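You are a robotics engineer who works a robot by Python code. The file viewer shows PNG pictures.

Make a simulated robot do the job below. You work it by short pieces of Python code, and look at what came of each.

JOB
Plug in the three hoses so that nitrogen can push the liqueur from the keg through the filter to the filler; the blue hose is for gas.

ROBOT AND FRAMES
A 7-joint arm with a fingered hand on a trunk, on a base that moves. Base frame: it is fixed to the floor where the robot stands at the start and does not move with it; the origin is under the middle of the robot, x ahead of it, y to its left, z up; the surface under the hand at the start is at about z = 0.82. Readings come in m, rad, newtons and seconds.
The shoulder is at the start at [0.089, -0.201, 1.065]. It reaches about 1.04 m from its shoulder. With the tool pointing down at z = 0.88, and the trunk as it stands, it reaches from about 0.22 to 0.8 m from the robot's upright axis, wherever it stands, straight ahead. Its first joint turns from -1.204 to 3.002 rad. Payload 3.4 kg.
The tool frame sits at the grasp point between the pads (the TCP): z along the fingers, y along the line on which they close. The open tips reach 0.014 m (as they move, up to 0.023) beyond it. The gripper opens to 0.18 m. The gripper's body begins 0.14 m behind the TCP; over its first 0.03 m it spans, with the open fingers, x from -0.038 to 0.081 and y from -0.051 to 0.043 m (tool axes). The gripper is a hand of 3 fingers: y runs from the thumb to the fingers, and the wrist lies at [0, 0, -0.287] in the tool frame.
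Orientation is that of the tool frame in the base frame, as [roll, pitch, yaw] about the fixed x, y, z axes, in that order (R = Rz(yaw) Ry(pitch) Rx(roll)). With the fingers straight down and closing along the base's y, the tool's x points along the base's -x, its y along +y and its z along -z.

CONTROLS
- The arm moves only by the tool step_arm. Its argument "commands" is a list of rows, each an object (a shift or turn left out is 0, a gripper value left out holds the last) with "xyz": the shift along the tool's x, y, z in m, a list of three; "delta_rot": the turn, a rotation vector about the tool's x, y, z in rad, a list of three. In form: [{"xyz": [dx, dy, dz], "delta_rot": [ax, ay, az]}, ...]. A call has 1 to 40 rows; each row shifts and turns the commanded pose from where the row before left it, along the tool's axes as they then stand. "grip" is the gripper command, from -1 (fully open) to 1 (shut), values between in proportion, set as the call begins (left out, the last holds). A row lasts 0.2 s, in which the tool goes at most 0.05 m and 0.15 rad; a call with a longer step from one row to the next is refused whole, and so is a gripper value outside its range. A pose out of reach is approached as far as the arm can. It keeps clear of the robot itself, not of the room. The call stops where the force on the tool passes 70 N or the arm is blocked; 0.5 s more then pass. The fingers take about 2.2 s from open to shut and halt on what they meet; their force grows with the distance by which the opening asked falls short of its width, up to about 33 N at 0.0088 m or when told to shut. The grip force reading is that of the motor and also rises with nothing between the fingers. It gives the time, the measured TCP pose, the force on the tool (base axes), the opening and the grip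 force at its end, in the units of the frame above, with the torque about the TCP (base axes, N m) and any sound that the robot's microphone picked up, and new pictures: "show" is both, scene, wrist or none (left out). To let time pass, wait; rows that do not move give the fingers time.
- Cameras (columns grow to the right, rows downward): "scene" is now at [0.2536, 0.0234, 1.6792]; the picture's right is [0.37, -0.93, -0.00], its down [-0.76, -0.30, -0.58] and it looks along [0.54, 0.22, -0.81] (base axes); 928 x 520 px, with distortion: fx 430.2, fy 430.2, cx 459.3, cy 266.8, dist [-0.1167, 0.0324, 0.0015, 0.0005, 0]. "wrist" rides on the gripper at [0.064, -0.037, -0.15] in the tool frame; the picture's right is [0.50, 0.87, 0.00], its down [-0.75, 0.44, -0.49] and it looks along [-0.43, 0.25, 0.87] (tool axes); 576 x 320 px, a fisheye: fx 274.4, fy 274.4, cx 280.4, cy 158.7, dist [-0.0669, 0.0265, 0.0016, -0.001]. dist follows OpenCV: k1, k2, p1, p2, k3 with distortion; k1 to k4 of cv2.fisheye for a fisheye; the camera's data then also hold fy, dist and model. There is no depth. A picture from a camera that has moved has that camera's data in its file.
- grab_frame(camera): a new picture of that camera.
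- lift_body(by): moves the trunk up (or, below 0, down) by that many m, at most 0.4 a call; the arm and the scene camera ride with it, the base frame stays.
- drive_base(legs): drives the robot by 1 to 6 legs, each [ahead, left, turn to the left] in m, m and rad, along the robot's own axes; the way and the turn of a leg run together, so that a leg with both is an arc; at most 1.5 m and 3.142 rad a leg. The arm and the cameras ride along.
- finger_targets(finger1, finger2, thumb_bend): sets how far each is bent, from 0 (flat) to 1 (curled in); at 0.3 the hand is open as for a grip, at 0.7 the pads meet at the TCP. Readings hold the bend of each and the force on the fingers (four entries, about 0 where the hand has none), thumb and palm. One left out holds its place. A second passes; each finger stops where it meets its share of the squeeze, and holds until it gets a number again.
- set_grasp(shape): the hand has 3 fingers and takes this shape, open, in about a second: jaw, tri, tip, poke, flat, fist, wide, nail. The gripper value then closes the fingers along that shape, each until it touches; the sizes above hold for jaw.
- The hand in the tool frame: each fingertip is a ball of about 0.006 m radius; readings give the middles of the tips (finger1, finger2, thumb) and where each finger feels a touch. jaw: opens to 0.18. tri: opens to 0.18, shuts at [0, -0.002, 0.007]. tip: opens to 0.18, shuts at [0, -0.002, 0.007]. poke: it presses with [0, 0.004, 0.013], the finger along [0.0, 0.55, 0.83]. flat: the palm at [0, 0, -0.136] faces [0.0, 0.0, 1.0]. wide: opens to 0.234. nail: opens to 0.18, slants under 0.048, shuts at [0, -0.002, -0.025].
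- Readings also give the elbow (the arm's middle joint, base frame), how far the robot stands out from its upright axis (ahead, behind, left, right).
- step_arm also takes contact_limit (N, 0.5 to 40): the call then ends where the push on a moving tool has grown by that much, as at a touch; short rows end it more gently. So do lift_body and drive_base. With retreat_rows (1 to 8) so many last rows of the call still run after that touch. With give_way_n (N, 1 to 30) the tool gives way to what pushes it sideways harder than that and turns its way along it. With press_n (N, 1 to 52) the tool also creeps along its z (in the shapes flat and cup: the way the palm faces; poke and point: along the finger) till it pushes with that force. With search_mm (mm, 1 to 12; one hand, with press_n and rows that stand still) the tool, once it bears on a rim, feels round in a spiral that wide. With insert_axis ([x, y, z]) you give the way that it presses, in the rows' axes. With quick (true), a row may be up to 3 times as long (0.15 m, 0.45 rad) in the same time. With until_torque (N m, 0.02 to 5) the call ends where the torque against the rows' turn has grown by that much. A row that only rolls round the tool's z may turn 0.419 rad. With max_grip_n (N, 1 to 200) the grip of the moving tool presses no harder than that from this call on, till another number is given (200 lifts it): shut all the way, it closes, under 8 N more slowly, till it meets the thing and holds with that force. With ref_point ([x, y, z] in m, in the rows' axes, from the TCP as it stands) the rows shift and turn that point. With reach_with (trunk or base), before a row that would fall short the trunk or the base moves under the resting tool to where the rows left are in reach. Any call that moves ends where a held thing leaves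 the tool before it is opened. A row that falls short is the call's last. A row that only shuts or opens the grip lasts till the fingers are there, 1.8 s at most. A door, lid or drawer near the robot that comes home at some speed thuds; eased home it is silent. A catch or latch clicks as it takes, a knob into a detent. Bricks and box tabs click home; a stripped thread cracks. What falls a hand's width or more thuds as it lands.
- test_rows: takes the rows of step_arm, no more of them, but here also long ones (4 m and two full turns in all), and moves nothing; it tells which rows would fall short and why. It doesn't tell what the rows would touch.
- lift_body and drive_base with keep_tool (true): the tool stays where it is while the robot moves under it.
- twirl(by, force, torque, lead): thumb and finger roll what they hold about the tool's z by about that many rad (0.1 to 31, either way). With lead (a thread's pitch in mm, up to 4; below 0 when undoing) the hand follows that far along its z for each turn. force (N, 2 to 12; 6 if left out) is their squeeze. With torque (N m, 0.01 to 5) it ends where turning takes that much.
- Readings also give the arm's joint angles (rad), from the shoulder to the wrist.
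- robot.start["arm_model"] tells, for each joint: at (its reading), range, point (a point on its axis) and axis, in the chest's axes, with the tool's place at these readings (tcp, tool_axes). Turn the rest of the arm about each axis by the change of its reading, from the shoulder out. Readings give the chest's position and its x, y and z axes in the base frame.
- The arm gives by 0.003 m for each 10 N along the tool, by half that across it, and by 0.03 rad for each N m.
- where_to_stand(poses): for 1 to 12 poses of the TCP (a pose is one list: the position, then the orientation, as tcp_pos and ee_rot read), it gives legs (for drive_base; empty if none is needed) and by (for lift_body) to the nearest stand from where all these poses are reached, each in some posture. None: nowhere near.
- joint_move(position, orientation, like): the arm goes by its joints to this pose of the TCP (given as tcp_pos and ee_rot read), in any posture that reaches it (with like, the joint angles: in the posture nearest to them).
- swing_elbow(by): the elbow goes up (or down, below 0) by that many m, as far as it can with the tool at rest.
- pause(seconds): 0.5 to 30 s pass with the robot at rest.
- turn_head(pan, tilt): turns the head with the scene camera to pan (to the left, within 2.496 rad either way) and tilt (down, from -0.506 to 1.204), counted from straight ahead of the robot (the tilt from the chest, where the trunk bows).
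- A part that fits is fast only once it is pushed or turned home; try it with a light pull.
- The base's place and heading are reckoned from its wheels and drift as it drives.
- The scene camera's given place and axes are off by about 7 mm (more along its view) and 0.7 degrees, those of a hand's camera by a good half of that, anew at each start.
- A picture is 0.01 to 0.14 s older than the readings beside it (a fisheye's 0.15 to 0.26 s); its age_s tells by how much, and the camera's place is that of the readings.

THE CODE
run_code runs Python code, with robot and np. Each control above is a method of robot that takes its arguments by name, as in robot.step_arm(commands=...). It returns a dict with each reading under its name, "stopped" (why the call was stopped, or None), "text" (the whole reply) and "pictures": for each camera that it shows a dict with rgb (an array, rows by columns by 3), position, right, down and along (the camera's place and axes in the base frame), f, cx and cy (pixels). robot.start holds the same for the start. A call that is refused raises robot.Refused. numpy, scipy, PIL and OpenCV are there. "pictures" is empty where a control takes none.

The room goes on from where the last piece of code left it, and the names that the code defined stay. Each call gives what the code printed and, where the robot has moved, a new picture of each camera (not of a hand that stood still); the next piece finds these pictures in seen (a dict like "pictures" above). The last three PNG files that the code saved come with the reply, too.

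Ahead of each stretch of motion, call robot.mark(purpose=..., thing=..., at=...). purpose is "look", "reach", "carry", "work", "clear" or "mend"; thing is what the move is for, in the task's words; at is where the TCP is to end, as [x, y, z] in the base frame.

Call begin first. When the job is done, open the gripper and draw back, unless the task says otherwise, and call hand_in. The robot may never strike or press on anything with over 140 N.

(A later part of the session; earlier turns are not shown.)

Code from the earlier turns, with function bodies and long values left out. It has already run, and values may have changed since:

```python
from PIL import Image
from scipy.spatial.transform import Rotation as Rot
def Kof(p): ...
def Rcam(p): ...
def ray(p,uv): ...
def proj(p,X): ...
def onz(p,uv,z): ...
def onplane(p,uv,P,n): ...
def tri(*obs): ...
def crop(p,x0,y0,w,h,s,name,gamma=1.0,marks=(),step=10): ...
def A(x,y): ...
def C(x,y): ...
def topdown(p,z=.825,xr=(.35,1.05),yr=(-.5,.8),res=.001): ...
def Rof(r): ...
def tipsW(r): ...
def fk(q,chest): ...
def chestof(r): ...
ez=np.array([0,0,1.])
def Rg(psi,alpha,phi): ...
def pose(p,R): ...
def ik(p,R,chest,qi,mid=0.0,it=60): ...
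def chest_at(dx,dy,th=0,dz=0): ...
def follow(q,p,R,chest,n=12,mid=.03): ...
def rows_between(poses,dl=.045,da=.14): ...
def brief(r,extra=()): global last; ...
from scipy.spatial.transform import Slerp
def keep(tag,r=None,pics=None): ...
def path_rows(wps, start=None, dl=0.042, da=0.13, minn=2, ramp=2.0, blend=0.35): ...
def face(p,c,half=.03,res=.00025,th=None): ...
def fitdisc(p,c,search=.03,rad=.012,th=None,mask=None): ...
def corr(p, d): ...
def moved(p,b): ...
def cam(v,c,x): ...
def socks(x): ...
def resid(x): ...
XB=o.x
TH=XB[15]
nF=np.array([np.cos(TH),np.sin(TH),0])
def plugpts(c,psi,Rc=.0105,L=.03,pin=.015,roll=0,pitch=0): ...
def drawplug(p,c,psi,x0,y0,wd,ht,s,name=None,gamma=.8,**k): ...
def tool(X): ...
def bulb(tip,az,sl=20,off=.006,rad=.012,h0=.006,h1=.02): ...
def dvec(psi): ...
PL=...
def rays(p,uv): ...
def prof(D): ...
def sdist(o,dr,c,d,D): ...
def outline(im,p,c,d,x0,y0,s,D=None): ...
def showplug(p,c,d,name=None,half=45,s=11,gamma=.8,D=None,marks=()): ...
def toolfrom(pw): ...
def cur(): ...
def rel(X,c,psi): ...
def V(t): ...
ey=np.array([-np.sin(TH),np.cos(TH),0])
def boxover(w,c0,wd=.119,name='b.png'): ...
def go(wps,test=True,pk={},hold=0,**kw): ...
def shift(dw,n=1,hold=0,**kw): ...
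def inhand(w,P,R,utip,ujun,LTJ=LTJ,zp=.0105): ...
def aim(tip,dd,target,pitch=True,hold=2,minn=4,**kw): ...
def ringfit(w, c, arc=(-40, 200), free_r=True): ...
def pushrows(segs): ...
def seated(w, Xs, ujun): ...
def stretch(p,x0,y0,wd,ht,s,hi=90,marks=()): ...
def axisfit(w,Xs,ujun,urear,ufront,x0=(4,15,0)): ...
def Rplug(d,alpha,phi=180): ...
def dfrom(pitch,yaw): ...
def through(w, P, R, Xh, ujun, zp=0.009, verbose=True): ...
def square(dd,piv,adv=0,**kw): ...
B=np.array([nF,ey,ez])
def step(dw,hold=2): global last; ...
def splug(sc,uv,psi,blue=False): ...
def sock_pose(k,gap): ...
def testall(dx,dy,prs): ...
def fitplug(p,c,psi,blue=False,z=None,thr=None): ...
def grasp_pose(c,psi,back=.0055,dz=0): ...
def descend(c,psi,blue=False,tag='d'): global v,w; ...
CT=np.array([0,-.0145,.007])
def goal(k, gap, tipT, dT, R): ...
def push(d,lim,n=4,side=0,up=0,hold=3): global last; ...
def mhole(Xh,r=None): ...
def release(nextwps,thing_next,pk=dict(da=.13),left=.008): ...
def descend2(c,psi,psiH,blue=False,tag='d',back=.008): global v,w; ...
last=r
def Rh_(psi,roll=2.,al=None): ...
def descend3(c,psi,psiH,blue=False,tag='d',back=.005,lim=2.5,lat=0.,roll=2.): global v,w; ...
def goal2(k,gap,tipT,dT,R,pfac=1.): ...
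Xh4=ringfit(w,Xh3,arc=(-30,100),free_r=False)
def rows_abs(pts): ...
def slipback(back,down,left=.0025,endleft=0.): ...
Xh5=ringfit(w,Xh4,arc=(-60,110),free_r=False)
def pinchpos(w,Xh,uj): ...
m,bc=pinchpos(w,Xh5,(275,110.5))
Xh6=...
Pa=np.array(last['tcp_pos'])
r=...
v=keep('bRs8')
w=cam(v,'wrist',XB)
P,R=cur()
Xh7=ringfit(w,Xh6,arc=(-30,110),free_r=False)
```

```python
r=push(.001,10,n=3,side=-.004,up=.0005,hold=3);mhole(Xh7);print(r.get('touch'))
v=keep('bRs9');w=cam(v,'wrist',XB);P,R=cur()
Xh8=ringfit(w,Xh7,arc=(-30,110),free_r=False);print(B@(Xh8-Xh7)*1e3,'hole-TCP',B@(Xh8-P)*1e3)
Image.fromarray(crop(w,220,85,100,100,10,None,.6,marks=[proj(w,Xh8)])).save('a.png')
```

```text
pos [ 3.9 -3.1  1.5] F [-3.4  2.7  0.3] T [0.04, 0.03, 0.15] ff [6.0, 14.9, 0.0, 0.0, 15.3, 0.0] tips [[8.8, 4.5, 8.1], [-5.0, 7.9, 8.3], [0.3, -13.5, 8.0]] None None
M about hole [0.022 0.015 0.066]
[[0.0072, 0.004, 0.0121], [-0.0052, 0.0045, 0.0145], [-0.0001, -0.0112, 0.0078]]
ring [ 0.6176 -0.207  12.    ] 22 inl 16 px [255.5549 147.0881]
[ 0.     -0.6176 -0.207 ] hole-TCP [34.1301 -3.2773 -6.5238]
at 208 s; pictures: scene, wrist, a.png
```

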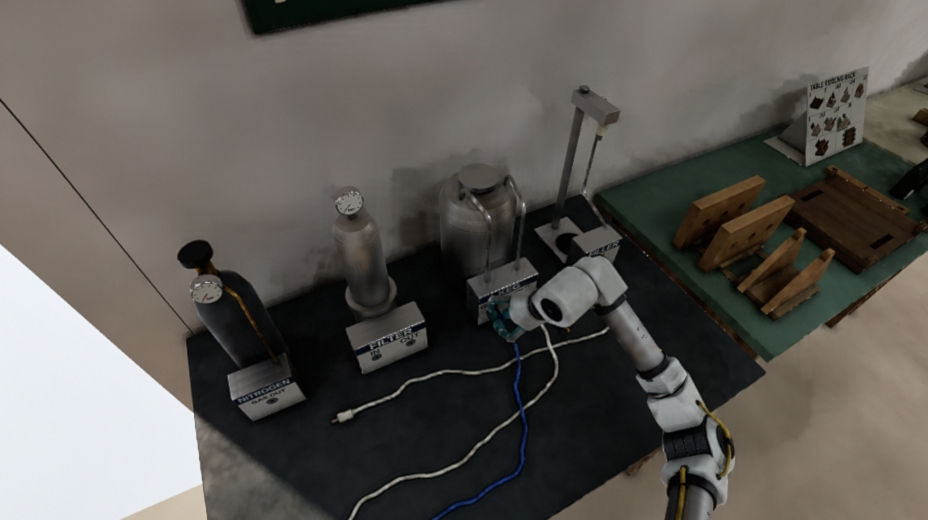

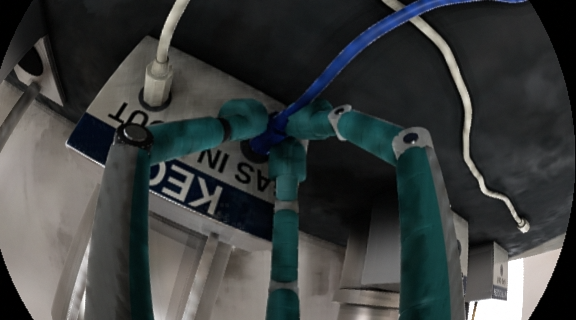

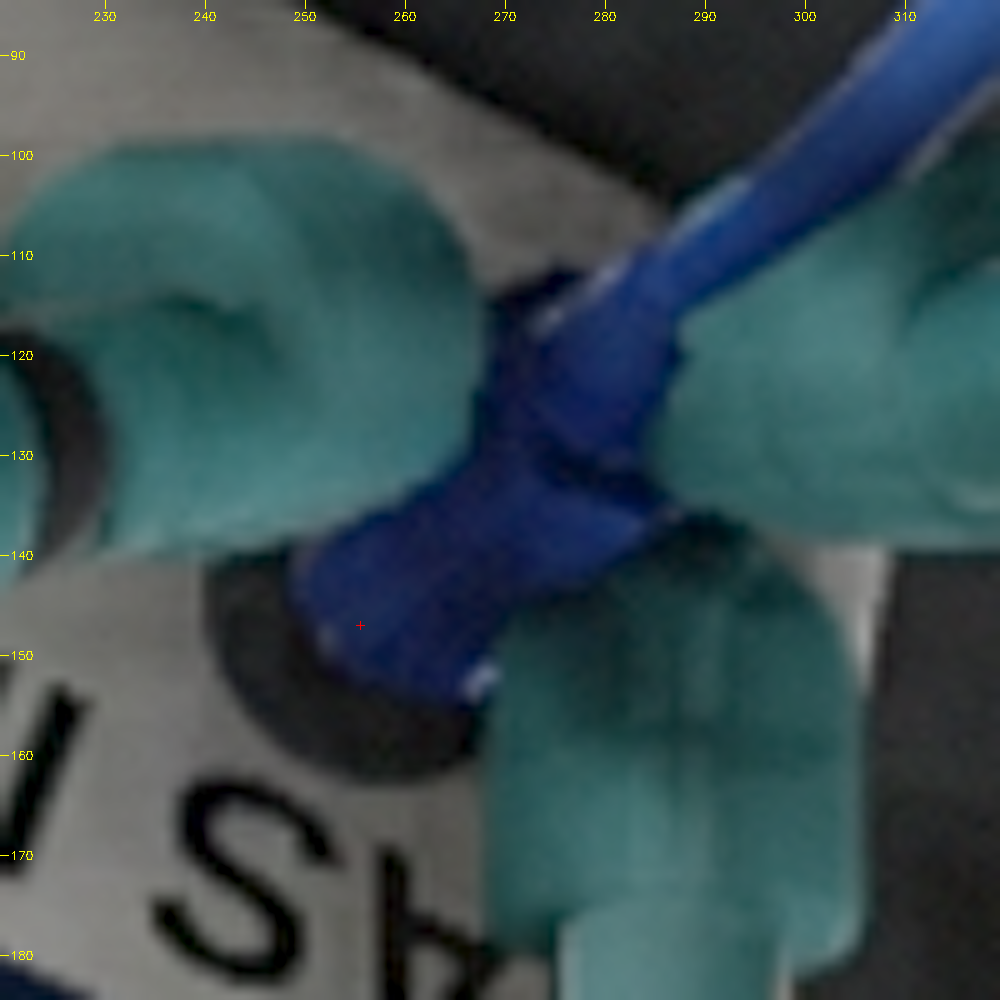

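```python
seated(w,Xh8,(285.3,114))
r=push(.008,14,n=4,side=-.0012,up=0,hold=2);mhole(Xh8);print(r.get('touch'))
v=keep('bRs10');w=cam(v,'wrist',XB);P,R=cur()
Xh9=ringfit(w,Xh8,arc=(-30,100),free_r=False);print(B@(Xh9-Xh8)*1e3,'hole-TCP',B@(Xh9-P)*1e3)
Image.fromarray(crop(w,220,85,100,100,10,None,.6,marks=[proj(w,Xh9)])).save('a.png')
```

```text
junction 46.7 mm before the face (home = 38.5), -2.0 mm to the left
pos [11.4 -3.9  4.3] F [-13.9   1.9   3.4] T [0.06, 0.03, 0.04] ff [8.3, 10.0, 0.0, 0.0, 7.0, 0.0] tips [[13.0, 5.3, 7.9], [-6.3, 8.0, 9.0], [0.0, -13.2, 7.2]] None None
M about hole [ 0.049 -0.019  0.02 ]
[[0.0109, 0.0044, 0.0108], [-0.007, 0.0044, 0.0151], [0.0013, -0.0085, 0.0087]]
ring [-1.8861 -0.1606 12.    ] 13 inl 10 px [262.0918 142.3032]
[-0.      1.8861 -0.1606] hole-TCP [27.1433 -1.7798 -8.0961]
at 210 s; pictures: scene, wrist, a.png
```

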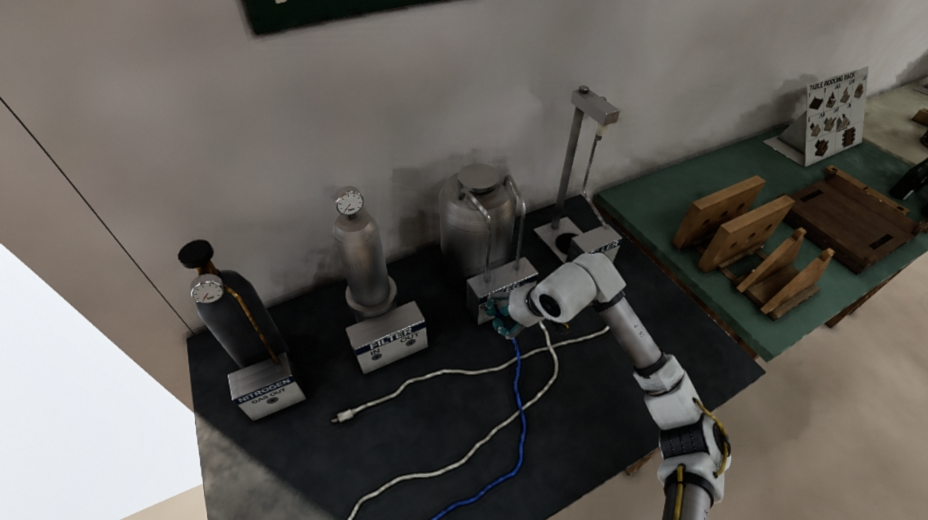

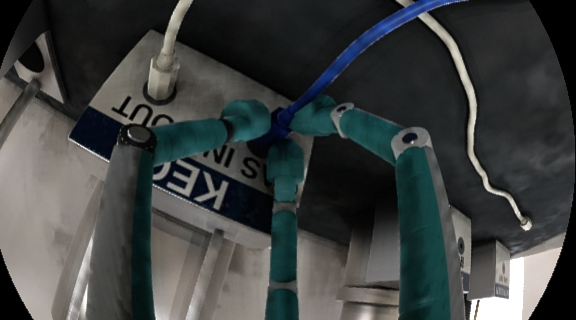

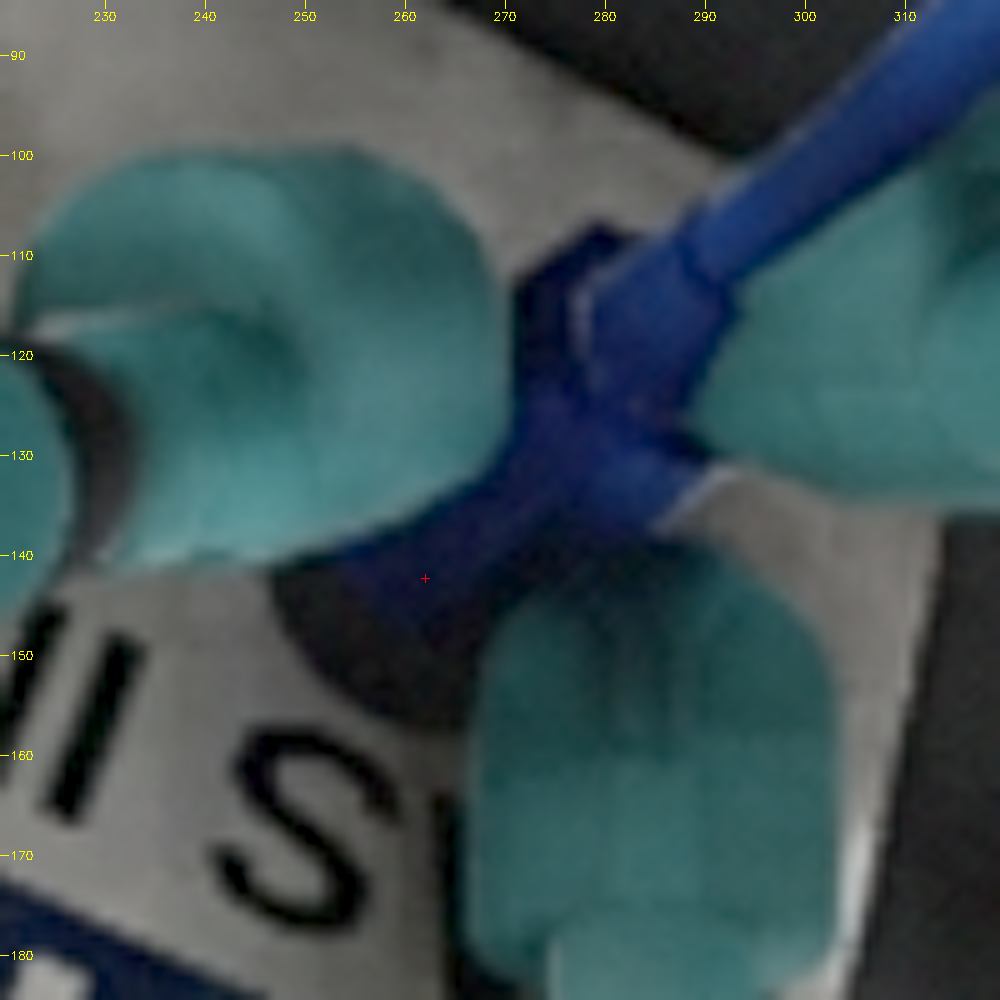

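```python
m,bc=pinchpos(w,Xh9,(292,109))
Image.fromarray(stretch(w,235,95,75,70,14,hi=110,marks=[proj(w,Xh9)])).save('a.png')
sc=cam(v,'scene',XB)
Image.fromarray(crop(sc,470,285,70,80,12,None,.6,marks=list(proj(sc,[Xh9,Xh9-nF*.043])))).save('b.png')
print(last['text'])
```

```text
junction 44.4 mm before the face (home = 38.5), -2.2 mm to the left
axis at x=0 [ 0.     -0.0034  0.0094] behind centre 0.0024802920031077326
t: 209.8
tcp_pos: [0.7906, 0.1005, 0.8819]
ee_rot: [3.093, 0.565, -3.09]
force: [-7.4, 2.9, 5.3]
mean force: [-13.91, 1.54, 3.45]
torque: [0.06, 0.03, 0.04]
finger_gap: 0.007
gripper_force: 12.7
shape: fingers
bend: [0.67, 0.68, 0.67]
finger forces: [8.3, 10.0, 0.0, 0.0, 7.0, 0.0]
fingertips: [[0.013, 0.0053, 0.0079], [-0.0063, 0.008, 0.009], [0.0, -0.0132, 0.0072]]
touch: [[0.0109, 0.0044, 0.0108], [-0.007, 0.0044, 0.0151], [0.0013, -0.0085, 0.0087]]
joint angles: [1.107, 0.983, -0.375, 1.627, -2.061, 1.583, 1.782]
elbow: [0.3524, -0.0427, 0.9507]
joints allow a turn about the tool's z of: [1.571, -4.887]
trunk travel left (down, up): [-0.179, 0.363]
robot x, y, heading: [0.0729, 0.4701, 0.005]
stands out: [0.742, 0.276, 0.241, 0.599]
chest position: [0.1416, 0.4675, 1.0723]
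chest axes: [[0.9741, 0.0036, -0.2259], [-0.0026, 1.0, 0.0045], [0.2259, -0.0038, 0.9741]]
head pan, tilt: [-0.45, 0.85]
at 210 s; pictures: a.png, b.png
```

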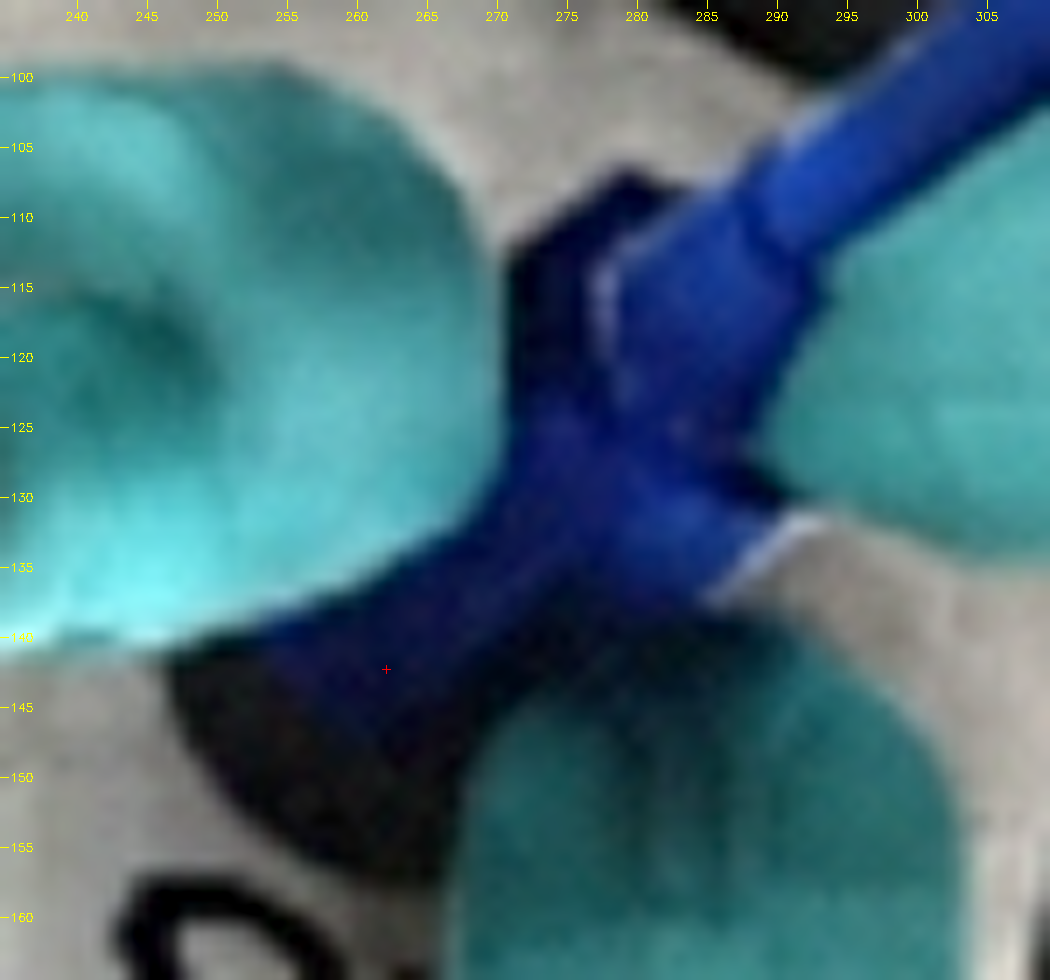

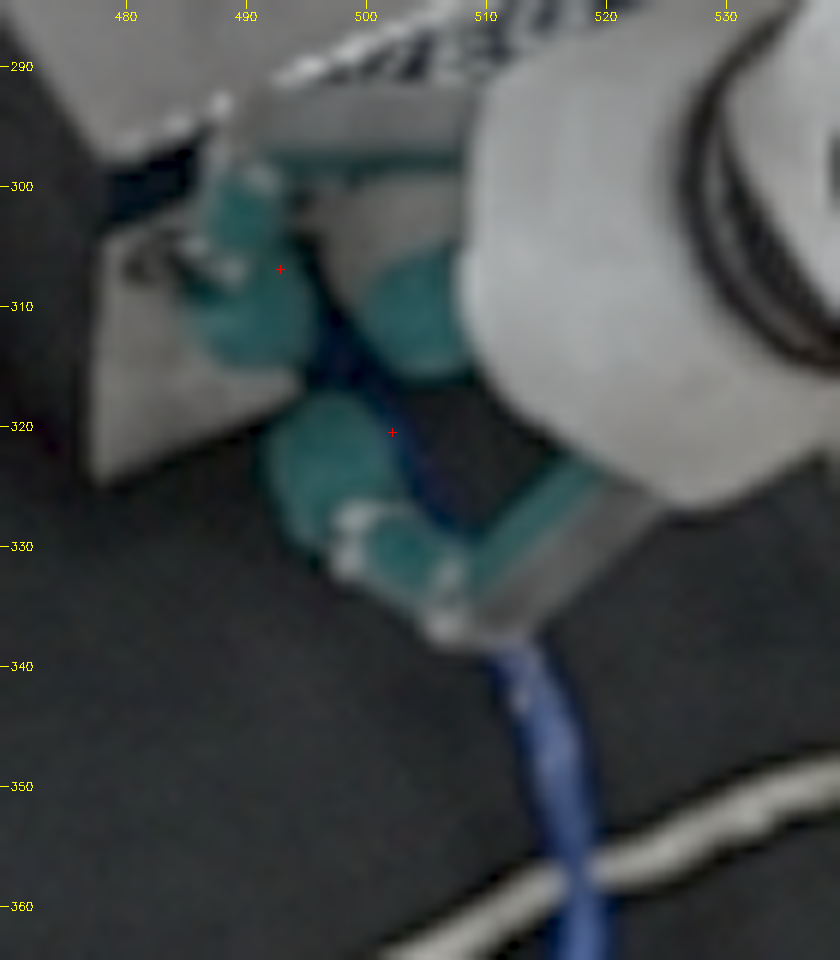

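```python
robot.mark(purpose="mend",thing="blue hose plug in KEG GAS IN",at=[float(x) for x in Xh9-nF*.052+ey*.0055+ez*.006])
r=robot.finger_targets(thumb_bend=.60);brief(r)
Pq=np.array(last['tcp_pos'])
r=robot.step_arm(commands=rows_abs([(-.002,.004,0),(-.005,.007,0)]));brief(r)
print('moved',B@(np.array(r['tcp_pos'])-Pq)*1e3)
if r['stopped']:
    r=robot.step_arm(commands=rows_abs([(-.001,.003,0)]));brief(r);print('moved',B@(np.array(r['tcp_pos'])-Pq)*1e3)
P,R=cur()
Rr=Rg(np.degrees(TH)+1,33,180)
def behind(Xh,s,y=-.0055,z=.007,R=Rr): return Xh-nF*s-R@np.array([0,y,z])
pr=behind(Xh9,.0485)
r=go([(pr+ey*.0045+nF*.008+ez*.001,Rr),(pr+ey*.003,Rr),(pr,Rr)],pk=dict(dl=.008,ramp=1),hold=3)
v=keep('bRs11');w=cam(v,'wrist',XB);P,R=cur()
Xh10=ringfit(w,Xh9,arc=(-60,130),free_r=False);print(B@(Xh10-Xh9)*1e3,'hole-TCP',B@(Xh10-P)*1e3)
Image.fromarray(crop(w,215,85,100,100,10,None,.6,marks=[proj(w,Xh10)])).save('a.png')
```

```text
{'stopped': None, 't': 211.4, 'tcp_pos': [0.7937, 0.1003, 0.8804], 'ee_rot': [3.094, 0.574, -3.095], 'force': [1.0, 5.9, 3.9], 'torque': [0.05, 0.0, -0.01], 'finger_gap': 0.0204, 'gripper_force': 4.6, 'bend': [0.7, 0.67, 0.6], 'finger forces': [9.2, 0.1, 0.0, 0.0, 0.1, 0.0], 'fingertips': [[0.0032, 0.009, 0.0061], [-0.0044, 0.0137, 0.0098], [-0.0001, -0.0256, 0.0057]], 'joint angles': [1.105, 0.983, -0.374, 1.623, -2.061, 1.574, 1.78]}
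  + mean force [-5.49, 7.54, 3.99]
  + touch [[0.0029, 0.0072, 0.0083], None, None]
  + heard snap
{'stopped': None, 't': 212.4, 'tcp_pos': [0.7888, 0.1063, 0.8806], 'ee_rot': [3.096, 0.57, -3.096], 'force': [1.7, 3.9, 2.9], 'torque': [0.02, -0.01, 0.01], 'finger_gap': 0.0118, 'gripper_force': 2.1, 'bend': [0.69, 0.7, 0.6], 'finger forces': [3.3, 0.0, 0.1, 0.0, 0.0, 0.0], 'fingertips': [[0.0126, -0.0022, 0.0051], [-0.0058, 0.0032, 0.0084], [-0.0001, -0.0256, 0.0057]], 'joint angles': [1.1, 0.984, -0.374, 1.649, -2.063, 1.581, 1.805]}
  + touch [[0.0123, -0.006, 0.0059], None, None]
  + joints allow a turn about the tool's z of [1.571, -4.887]
moved [-4.7428  6.125   0.2   ]
{'stopped': None, 't': 214.1, 'tcp_pos': [0.7653, 0.103, 0.8788], 'ee_rot': [-3.133, 0.573, -3.097], 'force': [-0.3, -0.3, -0.5], 'torque': [0.0, 0.01, -0.03], 'finger_gap': 0.0185, 'gripper_force': 0.1, 'bend': [0.7, 0.7, 0.6], 'finger forces': [0.0, 0.1, 0.0, 0.1, 0.0, 0.1], 'fingertips': [[0.0056, 0.0037, 0.0078], [-0.0062, 0.0037, 0.0079], [0.0006, -0.0291, 0.0082]], 'joint angles': [1.059, 1.035, -0.368, 1.756, -2.08, 1.595, 1.878]}
  + mean force [0.02, 0.73, 0.24]
  + joints allow a turn about the tool's z of [1.571, -4.887]
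rows 5 err mm [ 0.1073 -1.8974  1.37  ] deg [-0.4203  0.1512 -0.1979]
ring [ 0.8477  0.967  12.0001] 32 inl 26 px [246.3075 157.5168]
[-0.     -0.8477  0.967 ] hole-TCP [52.6236 -4.7007 -5.173 ]
at 214 s; pictures: scene, wrist, a.png
```

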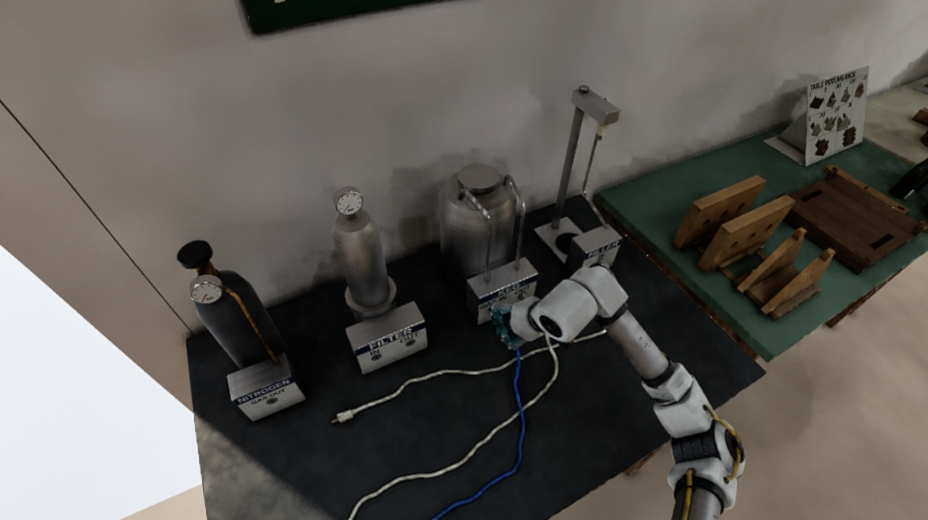

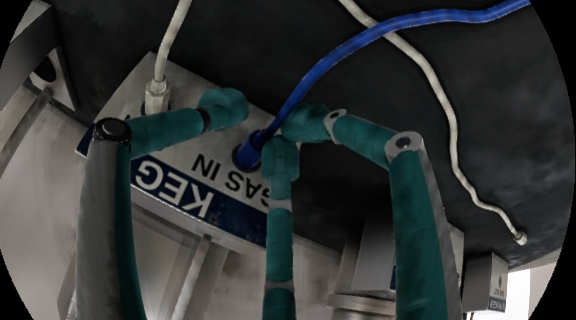

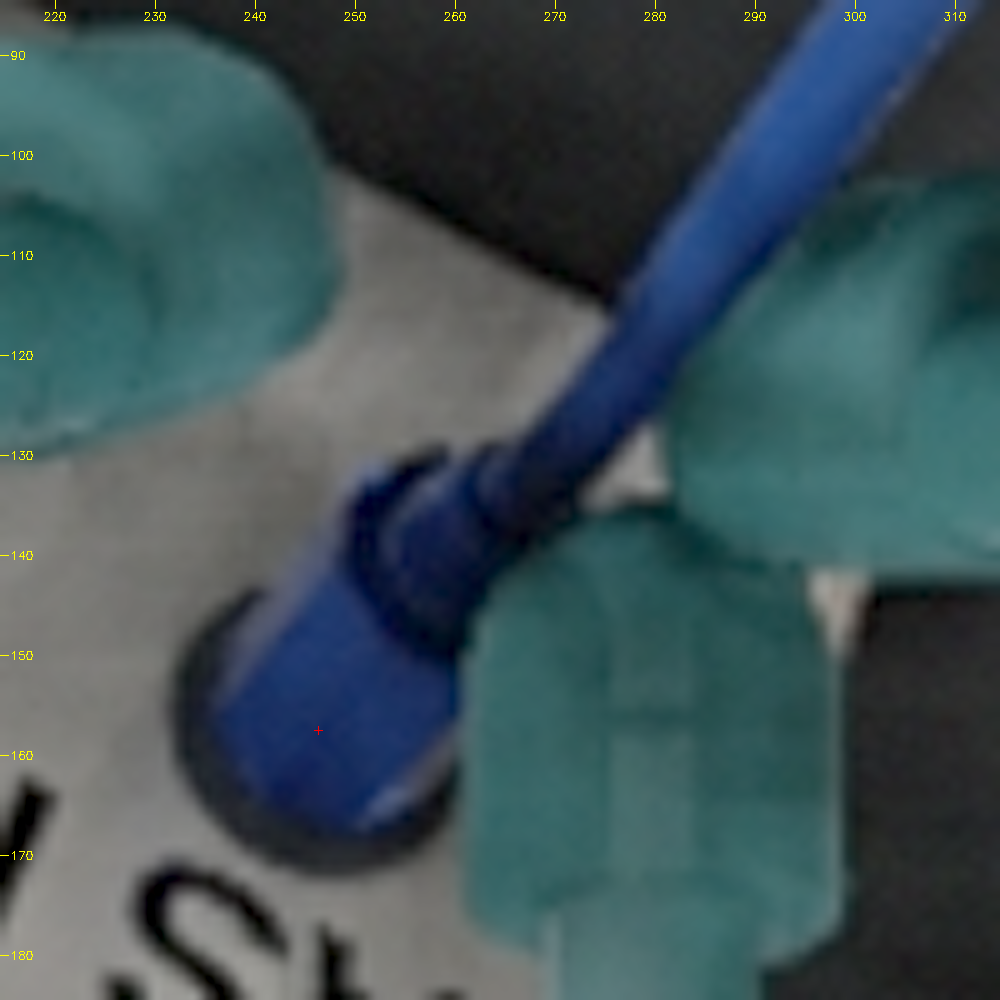

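```python
m,bc=pinchpos(w,Xh10,(265.8,133.3))
Image.fromarray(outline(crop(w,220,115,70,70,14,None,.6,marks=[proj(w,Xh10)]),w,Xh10-nF*.014,nF,220,115,14)).save('a.png')
```

```text
junction 40.8 mm before the face (home = 38.5), -1.5 mm to the left
axis at x=0 [ 0.     -0.0065  0.0062] behind centre 0.03334058289452131
at 214 s; pictures: a.png
```

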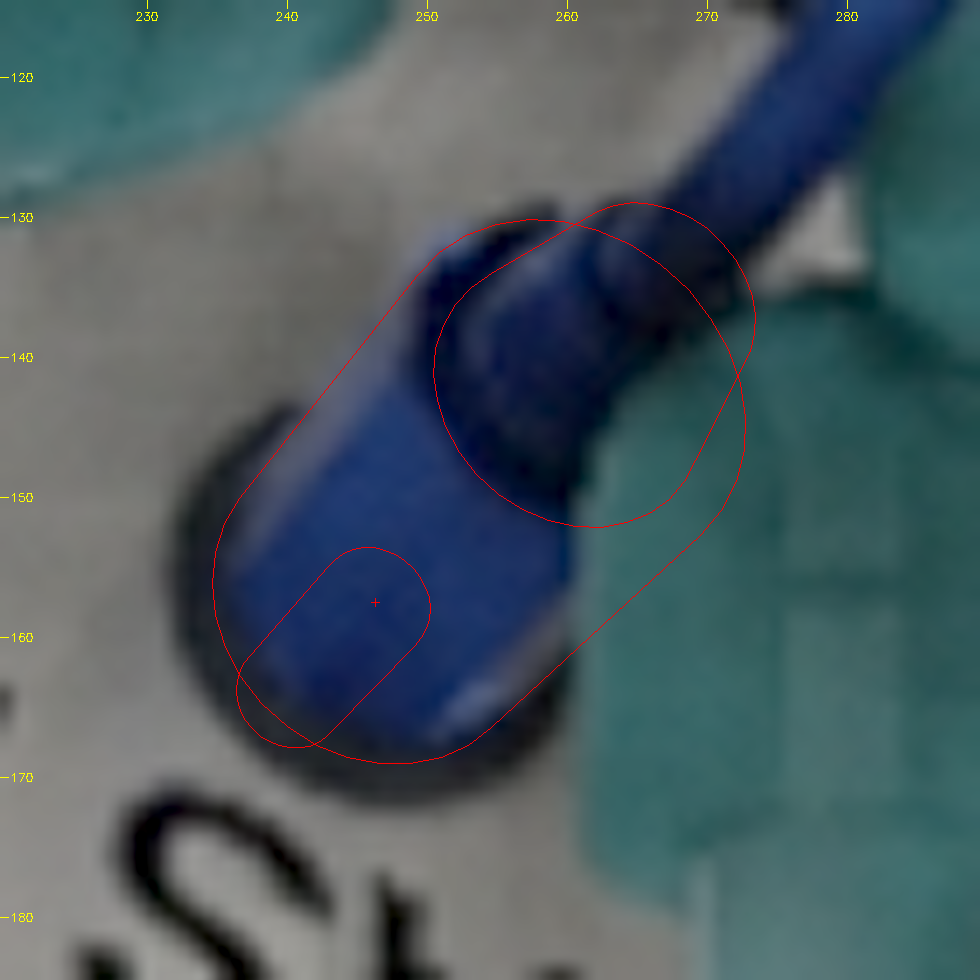

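```python
P,R=cur()
pr=behind(Xh10,.022,y=-.009,z=.0072,R=R)
robot.mark(purpose="work",thing="blue hose plug in KEG GAS IN",at=[float(x) for x in pr])
r=go([(P+ey*.007+nF*.004,R),(pr+ey*.003-nF*.004,R),(pr,R)],pk=dict(dl=.009,ramp=1),hold=0)
r=robot.finger_targets(thumb_bend=.665);brief(r)
Pa=np.array(last['tcp_pos'])
v=keep('bRs12');wa=cam(v,'wrist',XB)
r=push(-.005,12,n=2,hold=3);print(r.get('touch'))
v=keep('bRpull');w=cam(v,'wrist',XB);P,R=cur()
Image.fromarray(np.hstack([stretch(wa,230,95,70,75,10,hi=120),stretch(w,230,95,70,75,10,hi=120)])).save('a.png')
```

```text
{'stopped': None, 't': 215.7, 'tcp_pos': [0.7926, 0.1083, 0.877], 'ee_rot': [-3.133, 0.573, -3.097], 'force': [-0.6, 1.3, 0.2], 'torque': [0.02, -0.03, 0.03], 'finger_gap': 0.0186, 'gripper_force': 2.0, 'bend': [0.69, 0.7, 0.6], 'finger forces': [1.8, 2.0, 0.0, 0.1, 0.0, 0.1], 'fingertips': [[0.0065, 0.0045, 0.0066], [-0.0044, 0.0025, 0.007], [0.0006, -0.0291, 0.0082]], 'joint angles': [1.119, 0.97, -0.405, 1.674, -2.124, 1.599, 1.843]}
  + touch [[0.0055, 0.0013, 0.0061], [-0.0029, 0.0015, 0.0086], None]
  + joints allow a turn about the tool's z of [1.571, -4.887]
rows 5 err mm [ 1.1458  0.031  -1.5121] deg [-0.0784  0.1488 -0.1415]
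{'stopped': None, 't': 217.1, 'tcp_pos': [0.7929, 0.1079, 0.8753], 'ee_rot': [-3.133, 0.573, -3.097], 'force': [1.0, 2.8, 0.5], 'torque': [0.02, 0.01, -0.02], 'finger_gap': 0.0108, 'gripper_force': 9.0, 'bend': [0.7, 0.7, 0.63], 'finger forces': [5.8, 4.0, 0.0, 0.0, 7.7, 0.0], 'fingertips': [[0.007, 0.0019, 0.0057], [-0.0064, 0.0038, 0.0058], [0.0, -0.021, 0.0072]], 'joint angles': [1.119, 0.97, -0.405, 1.674, -2.126, 1.597, 1.843]}
  + mean force [-1.58, 0.64, 1.0]
  + touch [[0.0065, -0.0005, 0.0061], [-0.0056, 0.0, 0.0101], [0.0, -0.018, 0.0077]]
pos [-5.   0.2  2.6] F [ 4.8 -1.5  1.4] T [0.02, -0.04, 0.06] ff [5.2, 5.1, 0.0, 0.0, 8.1, 0.0] tips [[8.7, 0.2, 6.7], [-5.6, 3.3, 7.9], [0.1, -20.9, 7.7]] None None
[[0.0079, -0.0027, 0.0066], [-0.0055, 0.0006, 0.0133], [0.0005, -0.0172, 0.0083]]
at 219 s; pictures: scene, wrist, a.png
```

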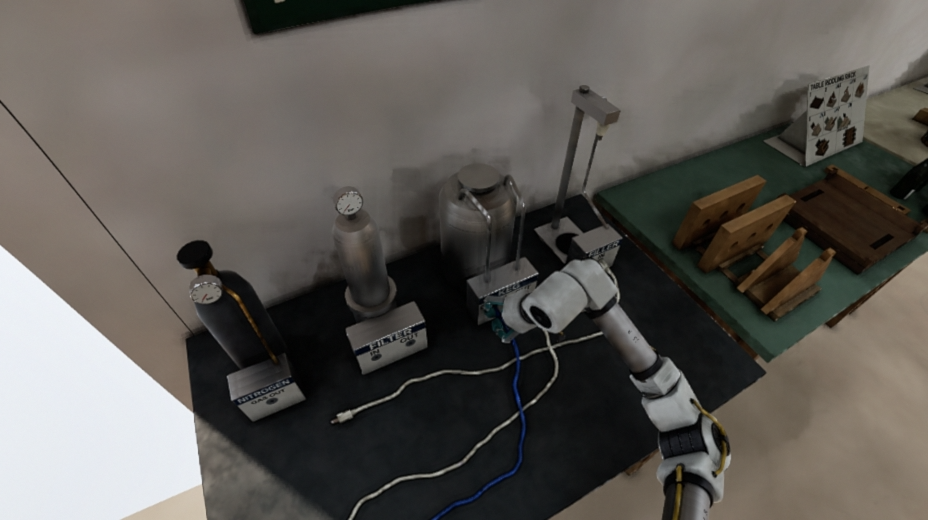

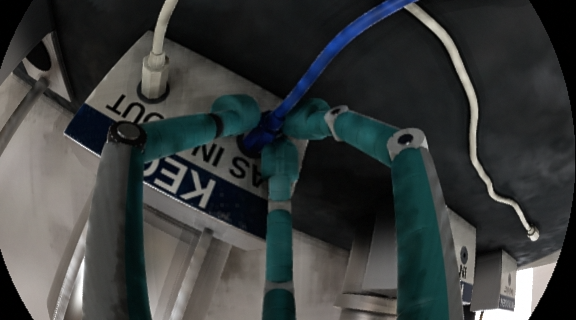

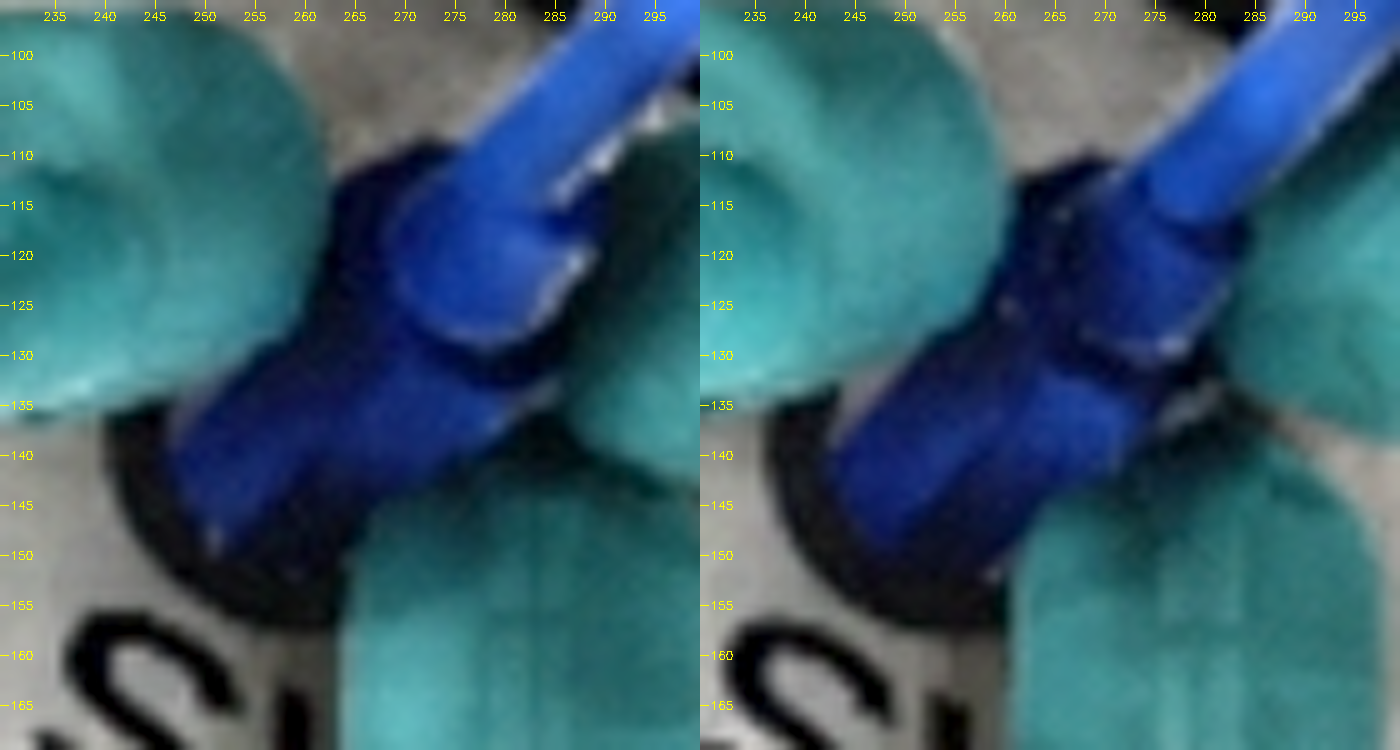

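```python
sc=cam(v,'scene',XB)
c1,p1=splug(sc,(345,415),100);print(c1,p1,PL['w1L'])
showplug(sc,c1,dvec(p1),'a.png',half=30,s=16)
Image.fromarray(crop(sc,320,280,130,110,8,None,.7)).save('b.png')
vv=V('bRh3');ww=cam(vv,'wrist',XB)
from numpy.linalg import norm
Pv,Rv=toolfrom(vv['wrist']) if 'position' in vv['wrist'] else (vv['p'],vv['R'])
for nm,u in [('knuckle',(98,127)),('knuckle out',(79,135)),('mid',(190,113)),('prox out',(72,280))]:
    X=onplane(ww,u,Pv+Rv[:,0]*.011,Rv[:,0]);print(nm,(X-Pv)@Rv)
```

```text
[0.7309 0.4958 0.8305] 93.4455084632387 (array([0.7319, 0.4934, 0.8305]), np.float64(92.88332682914334))
knuckle [ 0.011  -0.0682 -0.0864]
knuckle out [ 0.011  -0.0703 -0.0939]
mid [ 0.011  -0.0476 -0.05  ]
prox out [ 0.011  -0.0481 -0.1301]
at 219 s; pictures: a.png, b.png
```

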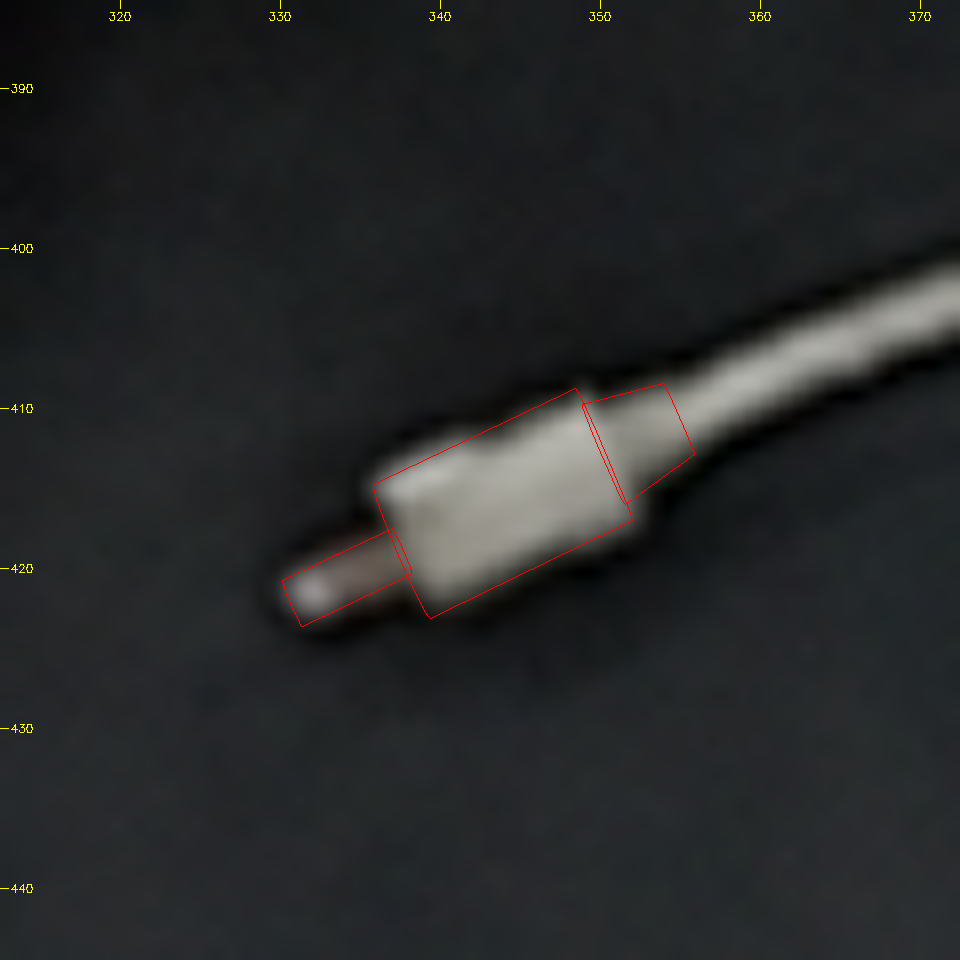

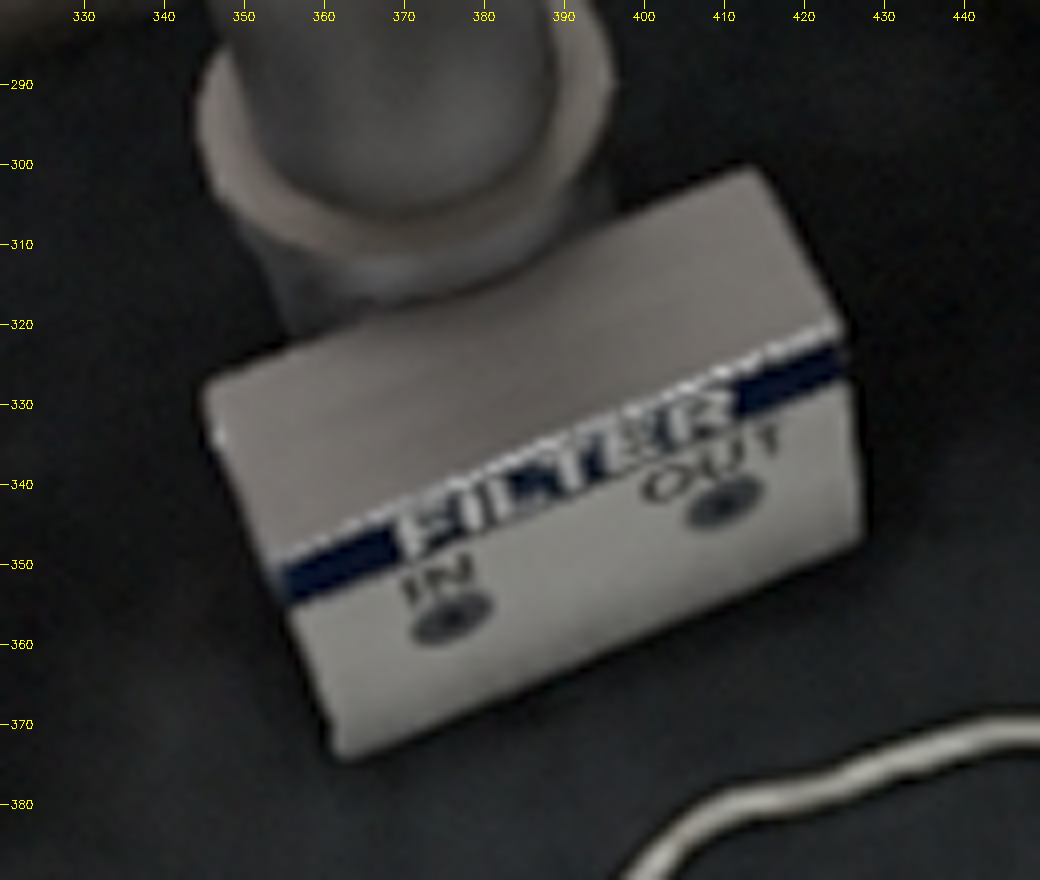

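```python
def release(left=.009):
    P,R=cur()
    robot.mark(purpose="clear",thing="hose plug",at=[float(x) for x in P-nF*.02+ey*left+ez*.04])
    r=robot.finger_targets(thumb_bend=.572);brief(r)
    goalp=P-nF*.018+ey*left+ez*.04
    r=go([(P-nF*.002+ey*left+ez*.001,R),(goalp,R)],pk=dict(dl=.012,ramp=1))
    if r and r['stopped'] and 'left the tool' in r['stopped']:
        r=go([(P-nF*.002+ey*left+ez*.001,R),(goalp,R)],pk=dict(dl=.012,ramp=1))
    return r
c1=c1+[-.001,0,0]
Rgp=Rh_(p1,2.);pg=c1-.005*dvec(p1)-Rgp@CT
P,R=cur();sl=Slerp([0,1],Rot.from_matrix([R,Rgp]))
wps=[(np.array([.71,.27,.925]),sl(.45).as_matrix()),(pg+[-.008,-.03,.05],sl(.95).as_matrix()),(pg+[0,0,.025],Rgp)]
t=robot.test_rows(commands=path_rows([(P-nF*.018+ez*.04,R)]+wps+[(pg,Rgp)]))['text'];print(t[:400])
if 'every row' in t:
    r=release()
    if r and not r['stopped']:
        robot.mark(purpose="reach",thing="white hose plug (filler hose)",at=[float(x) for x in pg])
        r=go(wps,hold=3,pk=dict(dl=.038))
        v=keep('w1Lh');w=cam(v,'wrist',XB);P,R=cur();T=P+np.array(last['fingertips'])@R.T
        c2,ps2,_=fitplug(w,c1,p1,False,z=.830);print(c2,ps2,c1,p1);print(rel(T,c2,ps2))
        showplug(w,c2,dvec(ps2),'a.png',half=55,s=10,marks=list(proj(w,T)))
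```

```text
every row is in reach
fingertips at the last pose, as now bent (base frame): [[0.714, 0.481, 0.826], [0.71, 0.494, 0.833], [0.734, 0.491, 0.829]]
{'stopped': None, 't': 220.1, 'tcp_pos': [0.7862, 0.1073, 0.8772], 'ee_rot': [-3.136, 0.575, -3.096], 'force': [-0.4, 1.9, 0.3], 'torque': [0.02, -0.03, -0.01], 'finger_gap': 0.0255, 'gripper_force': 0.6, 'bend': [0.7, 0.69, 0.57], 'finger forces': [0.8, 0.8, 0.0, 0.0, 0.0, 0.0], 'fingertips': [[0.006, 0.0037, 0.0067], [-0.0076, 0.0034, 0.0079], [0.0003, -0.0361, 0.0061]], 'joint angles': [1.108, 0.983, -0.398, 1.691, -2.117, 1.599, 1.852]}
  + mean force [-0.23, 2.4, 0.47]
  + touch [[0.0023, 0.0001, 0.0085], [-0.0044, -0.0002, 0.0103], None]
{'stopped': 'stopped in row 3: the held thing left the tool; the commanded pose is now the measured one', 't': 221.1, 'tcp_pos': [0.7843, 0.1131, 0.8799], 'ee_rot': [-3.136, 0.571, -3.097], 'force': [0.8, 0.4, 1.2], 'torque': [0.04, 0.01, 0.0], 'finger_gap': 0.0249, 'gripper_force': 0.0, 'bend': [0.7, 0.7, 0.57], 'finger forces': [0.0, 0.0, 0.1, 0.0, 0.0, 0.0], 'fingertips': [[0.0056, 0.0034, 0.0067], [-0.0061, 0.0032, 0.0072], [0.0003, -0.0361, 0.0061]], 'joint angles': [1.117, 0.976, -0.403, 1.702, -2.121, 1.613, 1.866]}
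  + joints allow a turn about the tool's z of [1.571, -4.887]
  + stopped in row 3 the held thing left the tool; the commanded pose is now the measured one
rows 6 err mm [ 12.9738  -3.9068 -38.6156] deg [ 0.025   0.3086 -0.2215]
{'stopped': None, 't': 222.7, 'tcp_pos': [0.7712, 0.118, 0.9214], 'ee_rot': [-3.136, 0.573, -3.096], 'force': [-0.4, -0.4, -0.1], 'torque': [-0.02, -0.02, -0.03], 'finger_gap': 0.025, 'gripper_force': 0.0, 'bend': [0.7, 0.7, 0.57], 'finger forces': [0.0, 0.1, 0.0, 0.0, 0.0, 0.0], 'fingertips': [[0.0056, 0.0034, 0.0067], [-0.0062, 0.0031, 0.0082], [0.0003, -0.0361, 0.0061]], 'joint angles': [1.19, 0.977, -0.396, 1.731, -2.093, 1.702, 1.89]}
  + joints allow a turn about the tool's z of [1.396, -4.887]
rows 6 err mm [-0.1262  0.9932  2.8844] deg [ 0.0302  0.1941 -0.1641]
{'stopped': None, 't': 226.6, 'tcp_pos': [0.7131, 0.486, 0.8625], 'ee_rot': [3.1, 0.556, -1.529], 'force': [-0.6, -0.1, 1.0], 'torque': [0.01, 0.02, -0.01], 'finger_gap': 0.025, 'gripper_force': 0.1, 'bend': [0.7, 0.7, 0.57], 'finger forces': [0.0, 0.0, 0.0, 0.1, 0.0, 0.0], 'fingertips': [[0.0056, 0.0034, 0.0067], [-0.0062, 0.0031, 0.0082], [0.0003, -0.0361, 0.0061]], 'joint angles': [1.337, 0.41, -0.705, 1.37, -1.705, 1.756, 0.723]}
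  + mean force [0.32, 0.13, 0.26]
  + joints allow a turn about the tool's z of [2.269, -3.665]
rows 15 err mm [-3.0903 -0.2802  0.5612] deg [-0.1225  0.0164  0.2118]
[0.7335 0.4945 0.83  ] 93.64079272613306 [0.7299 0.4958 0.8305] 93.4455084632387
[[ -6.6732  22.4053  22.6291]
 [  4.1469  21.9267  27.5562]
 [ -2.5314 -17.1882  24.603 ]]
at 227 s; pictures: scene, wrist, a.png
```

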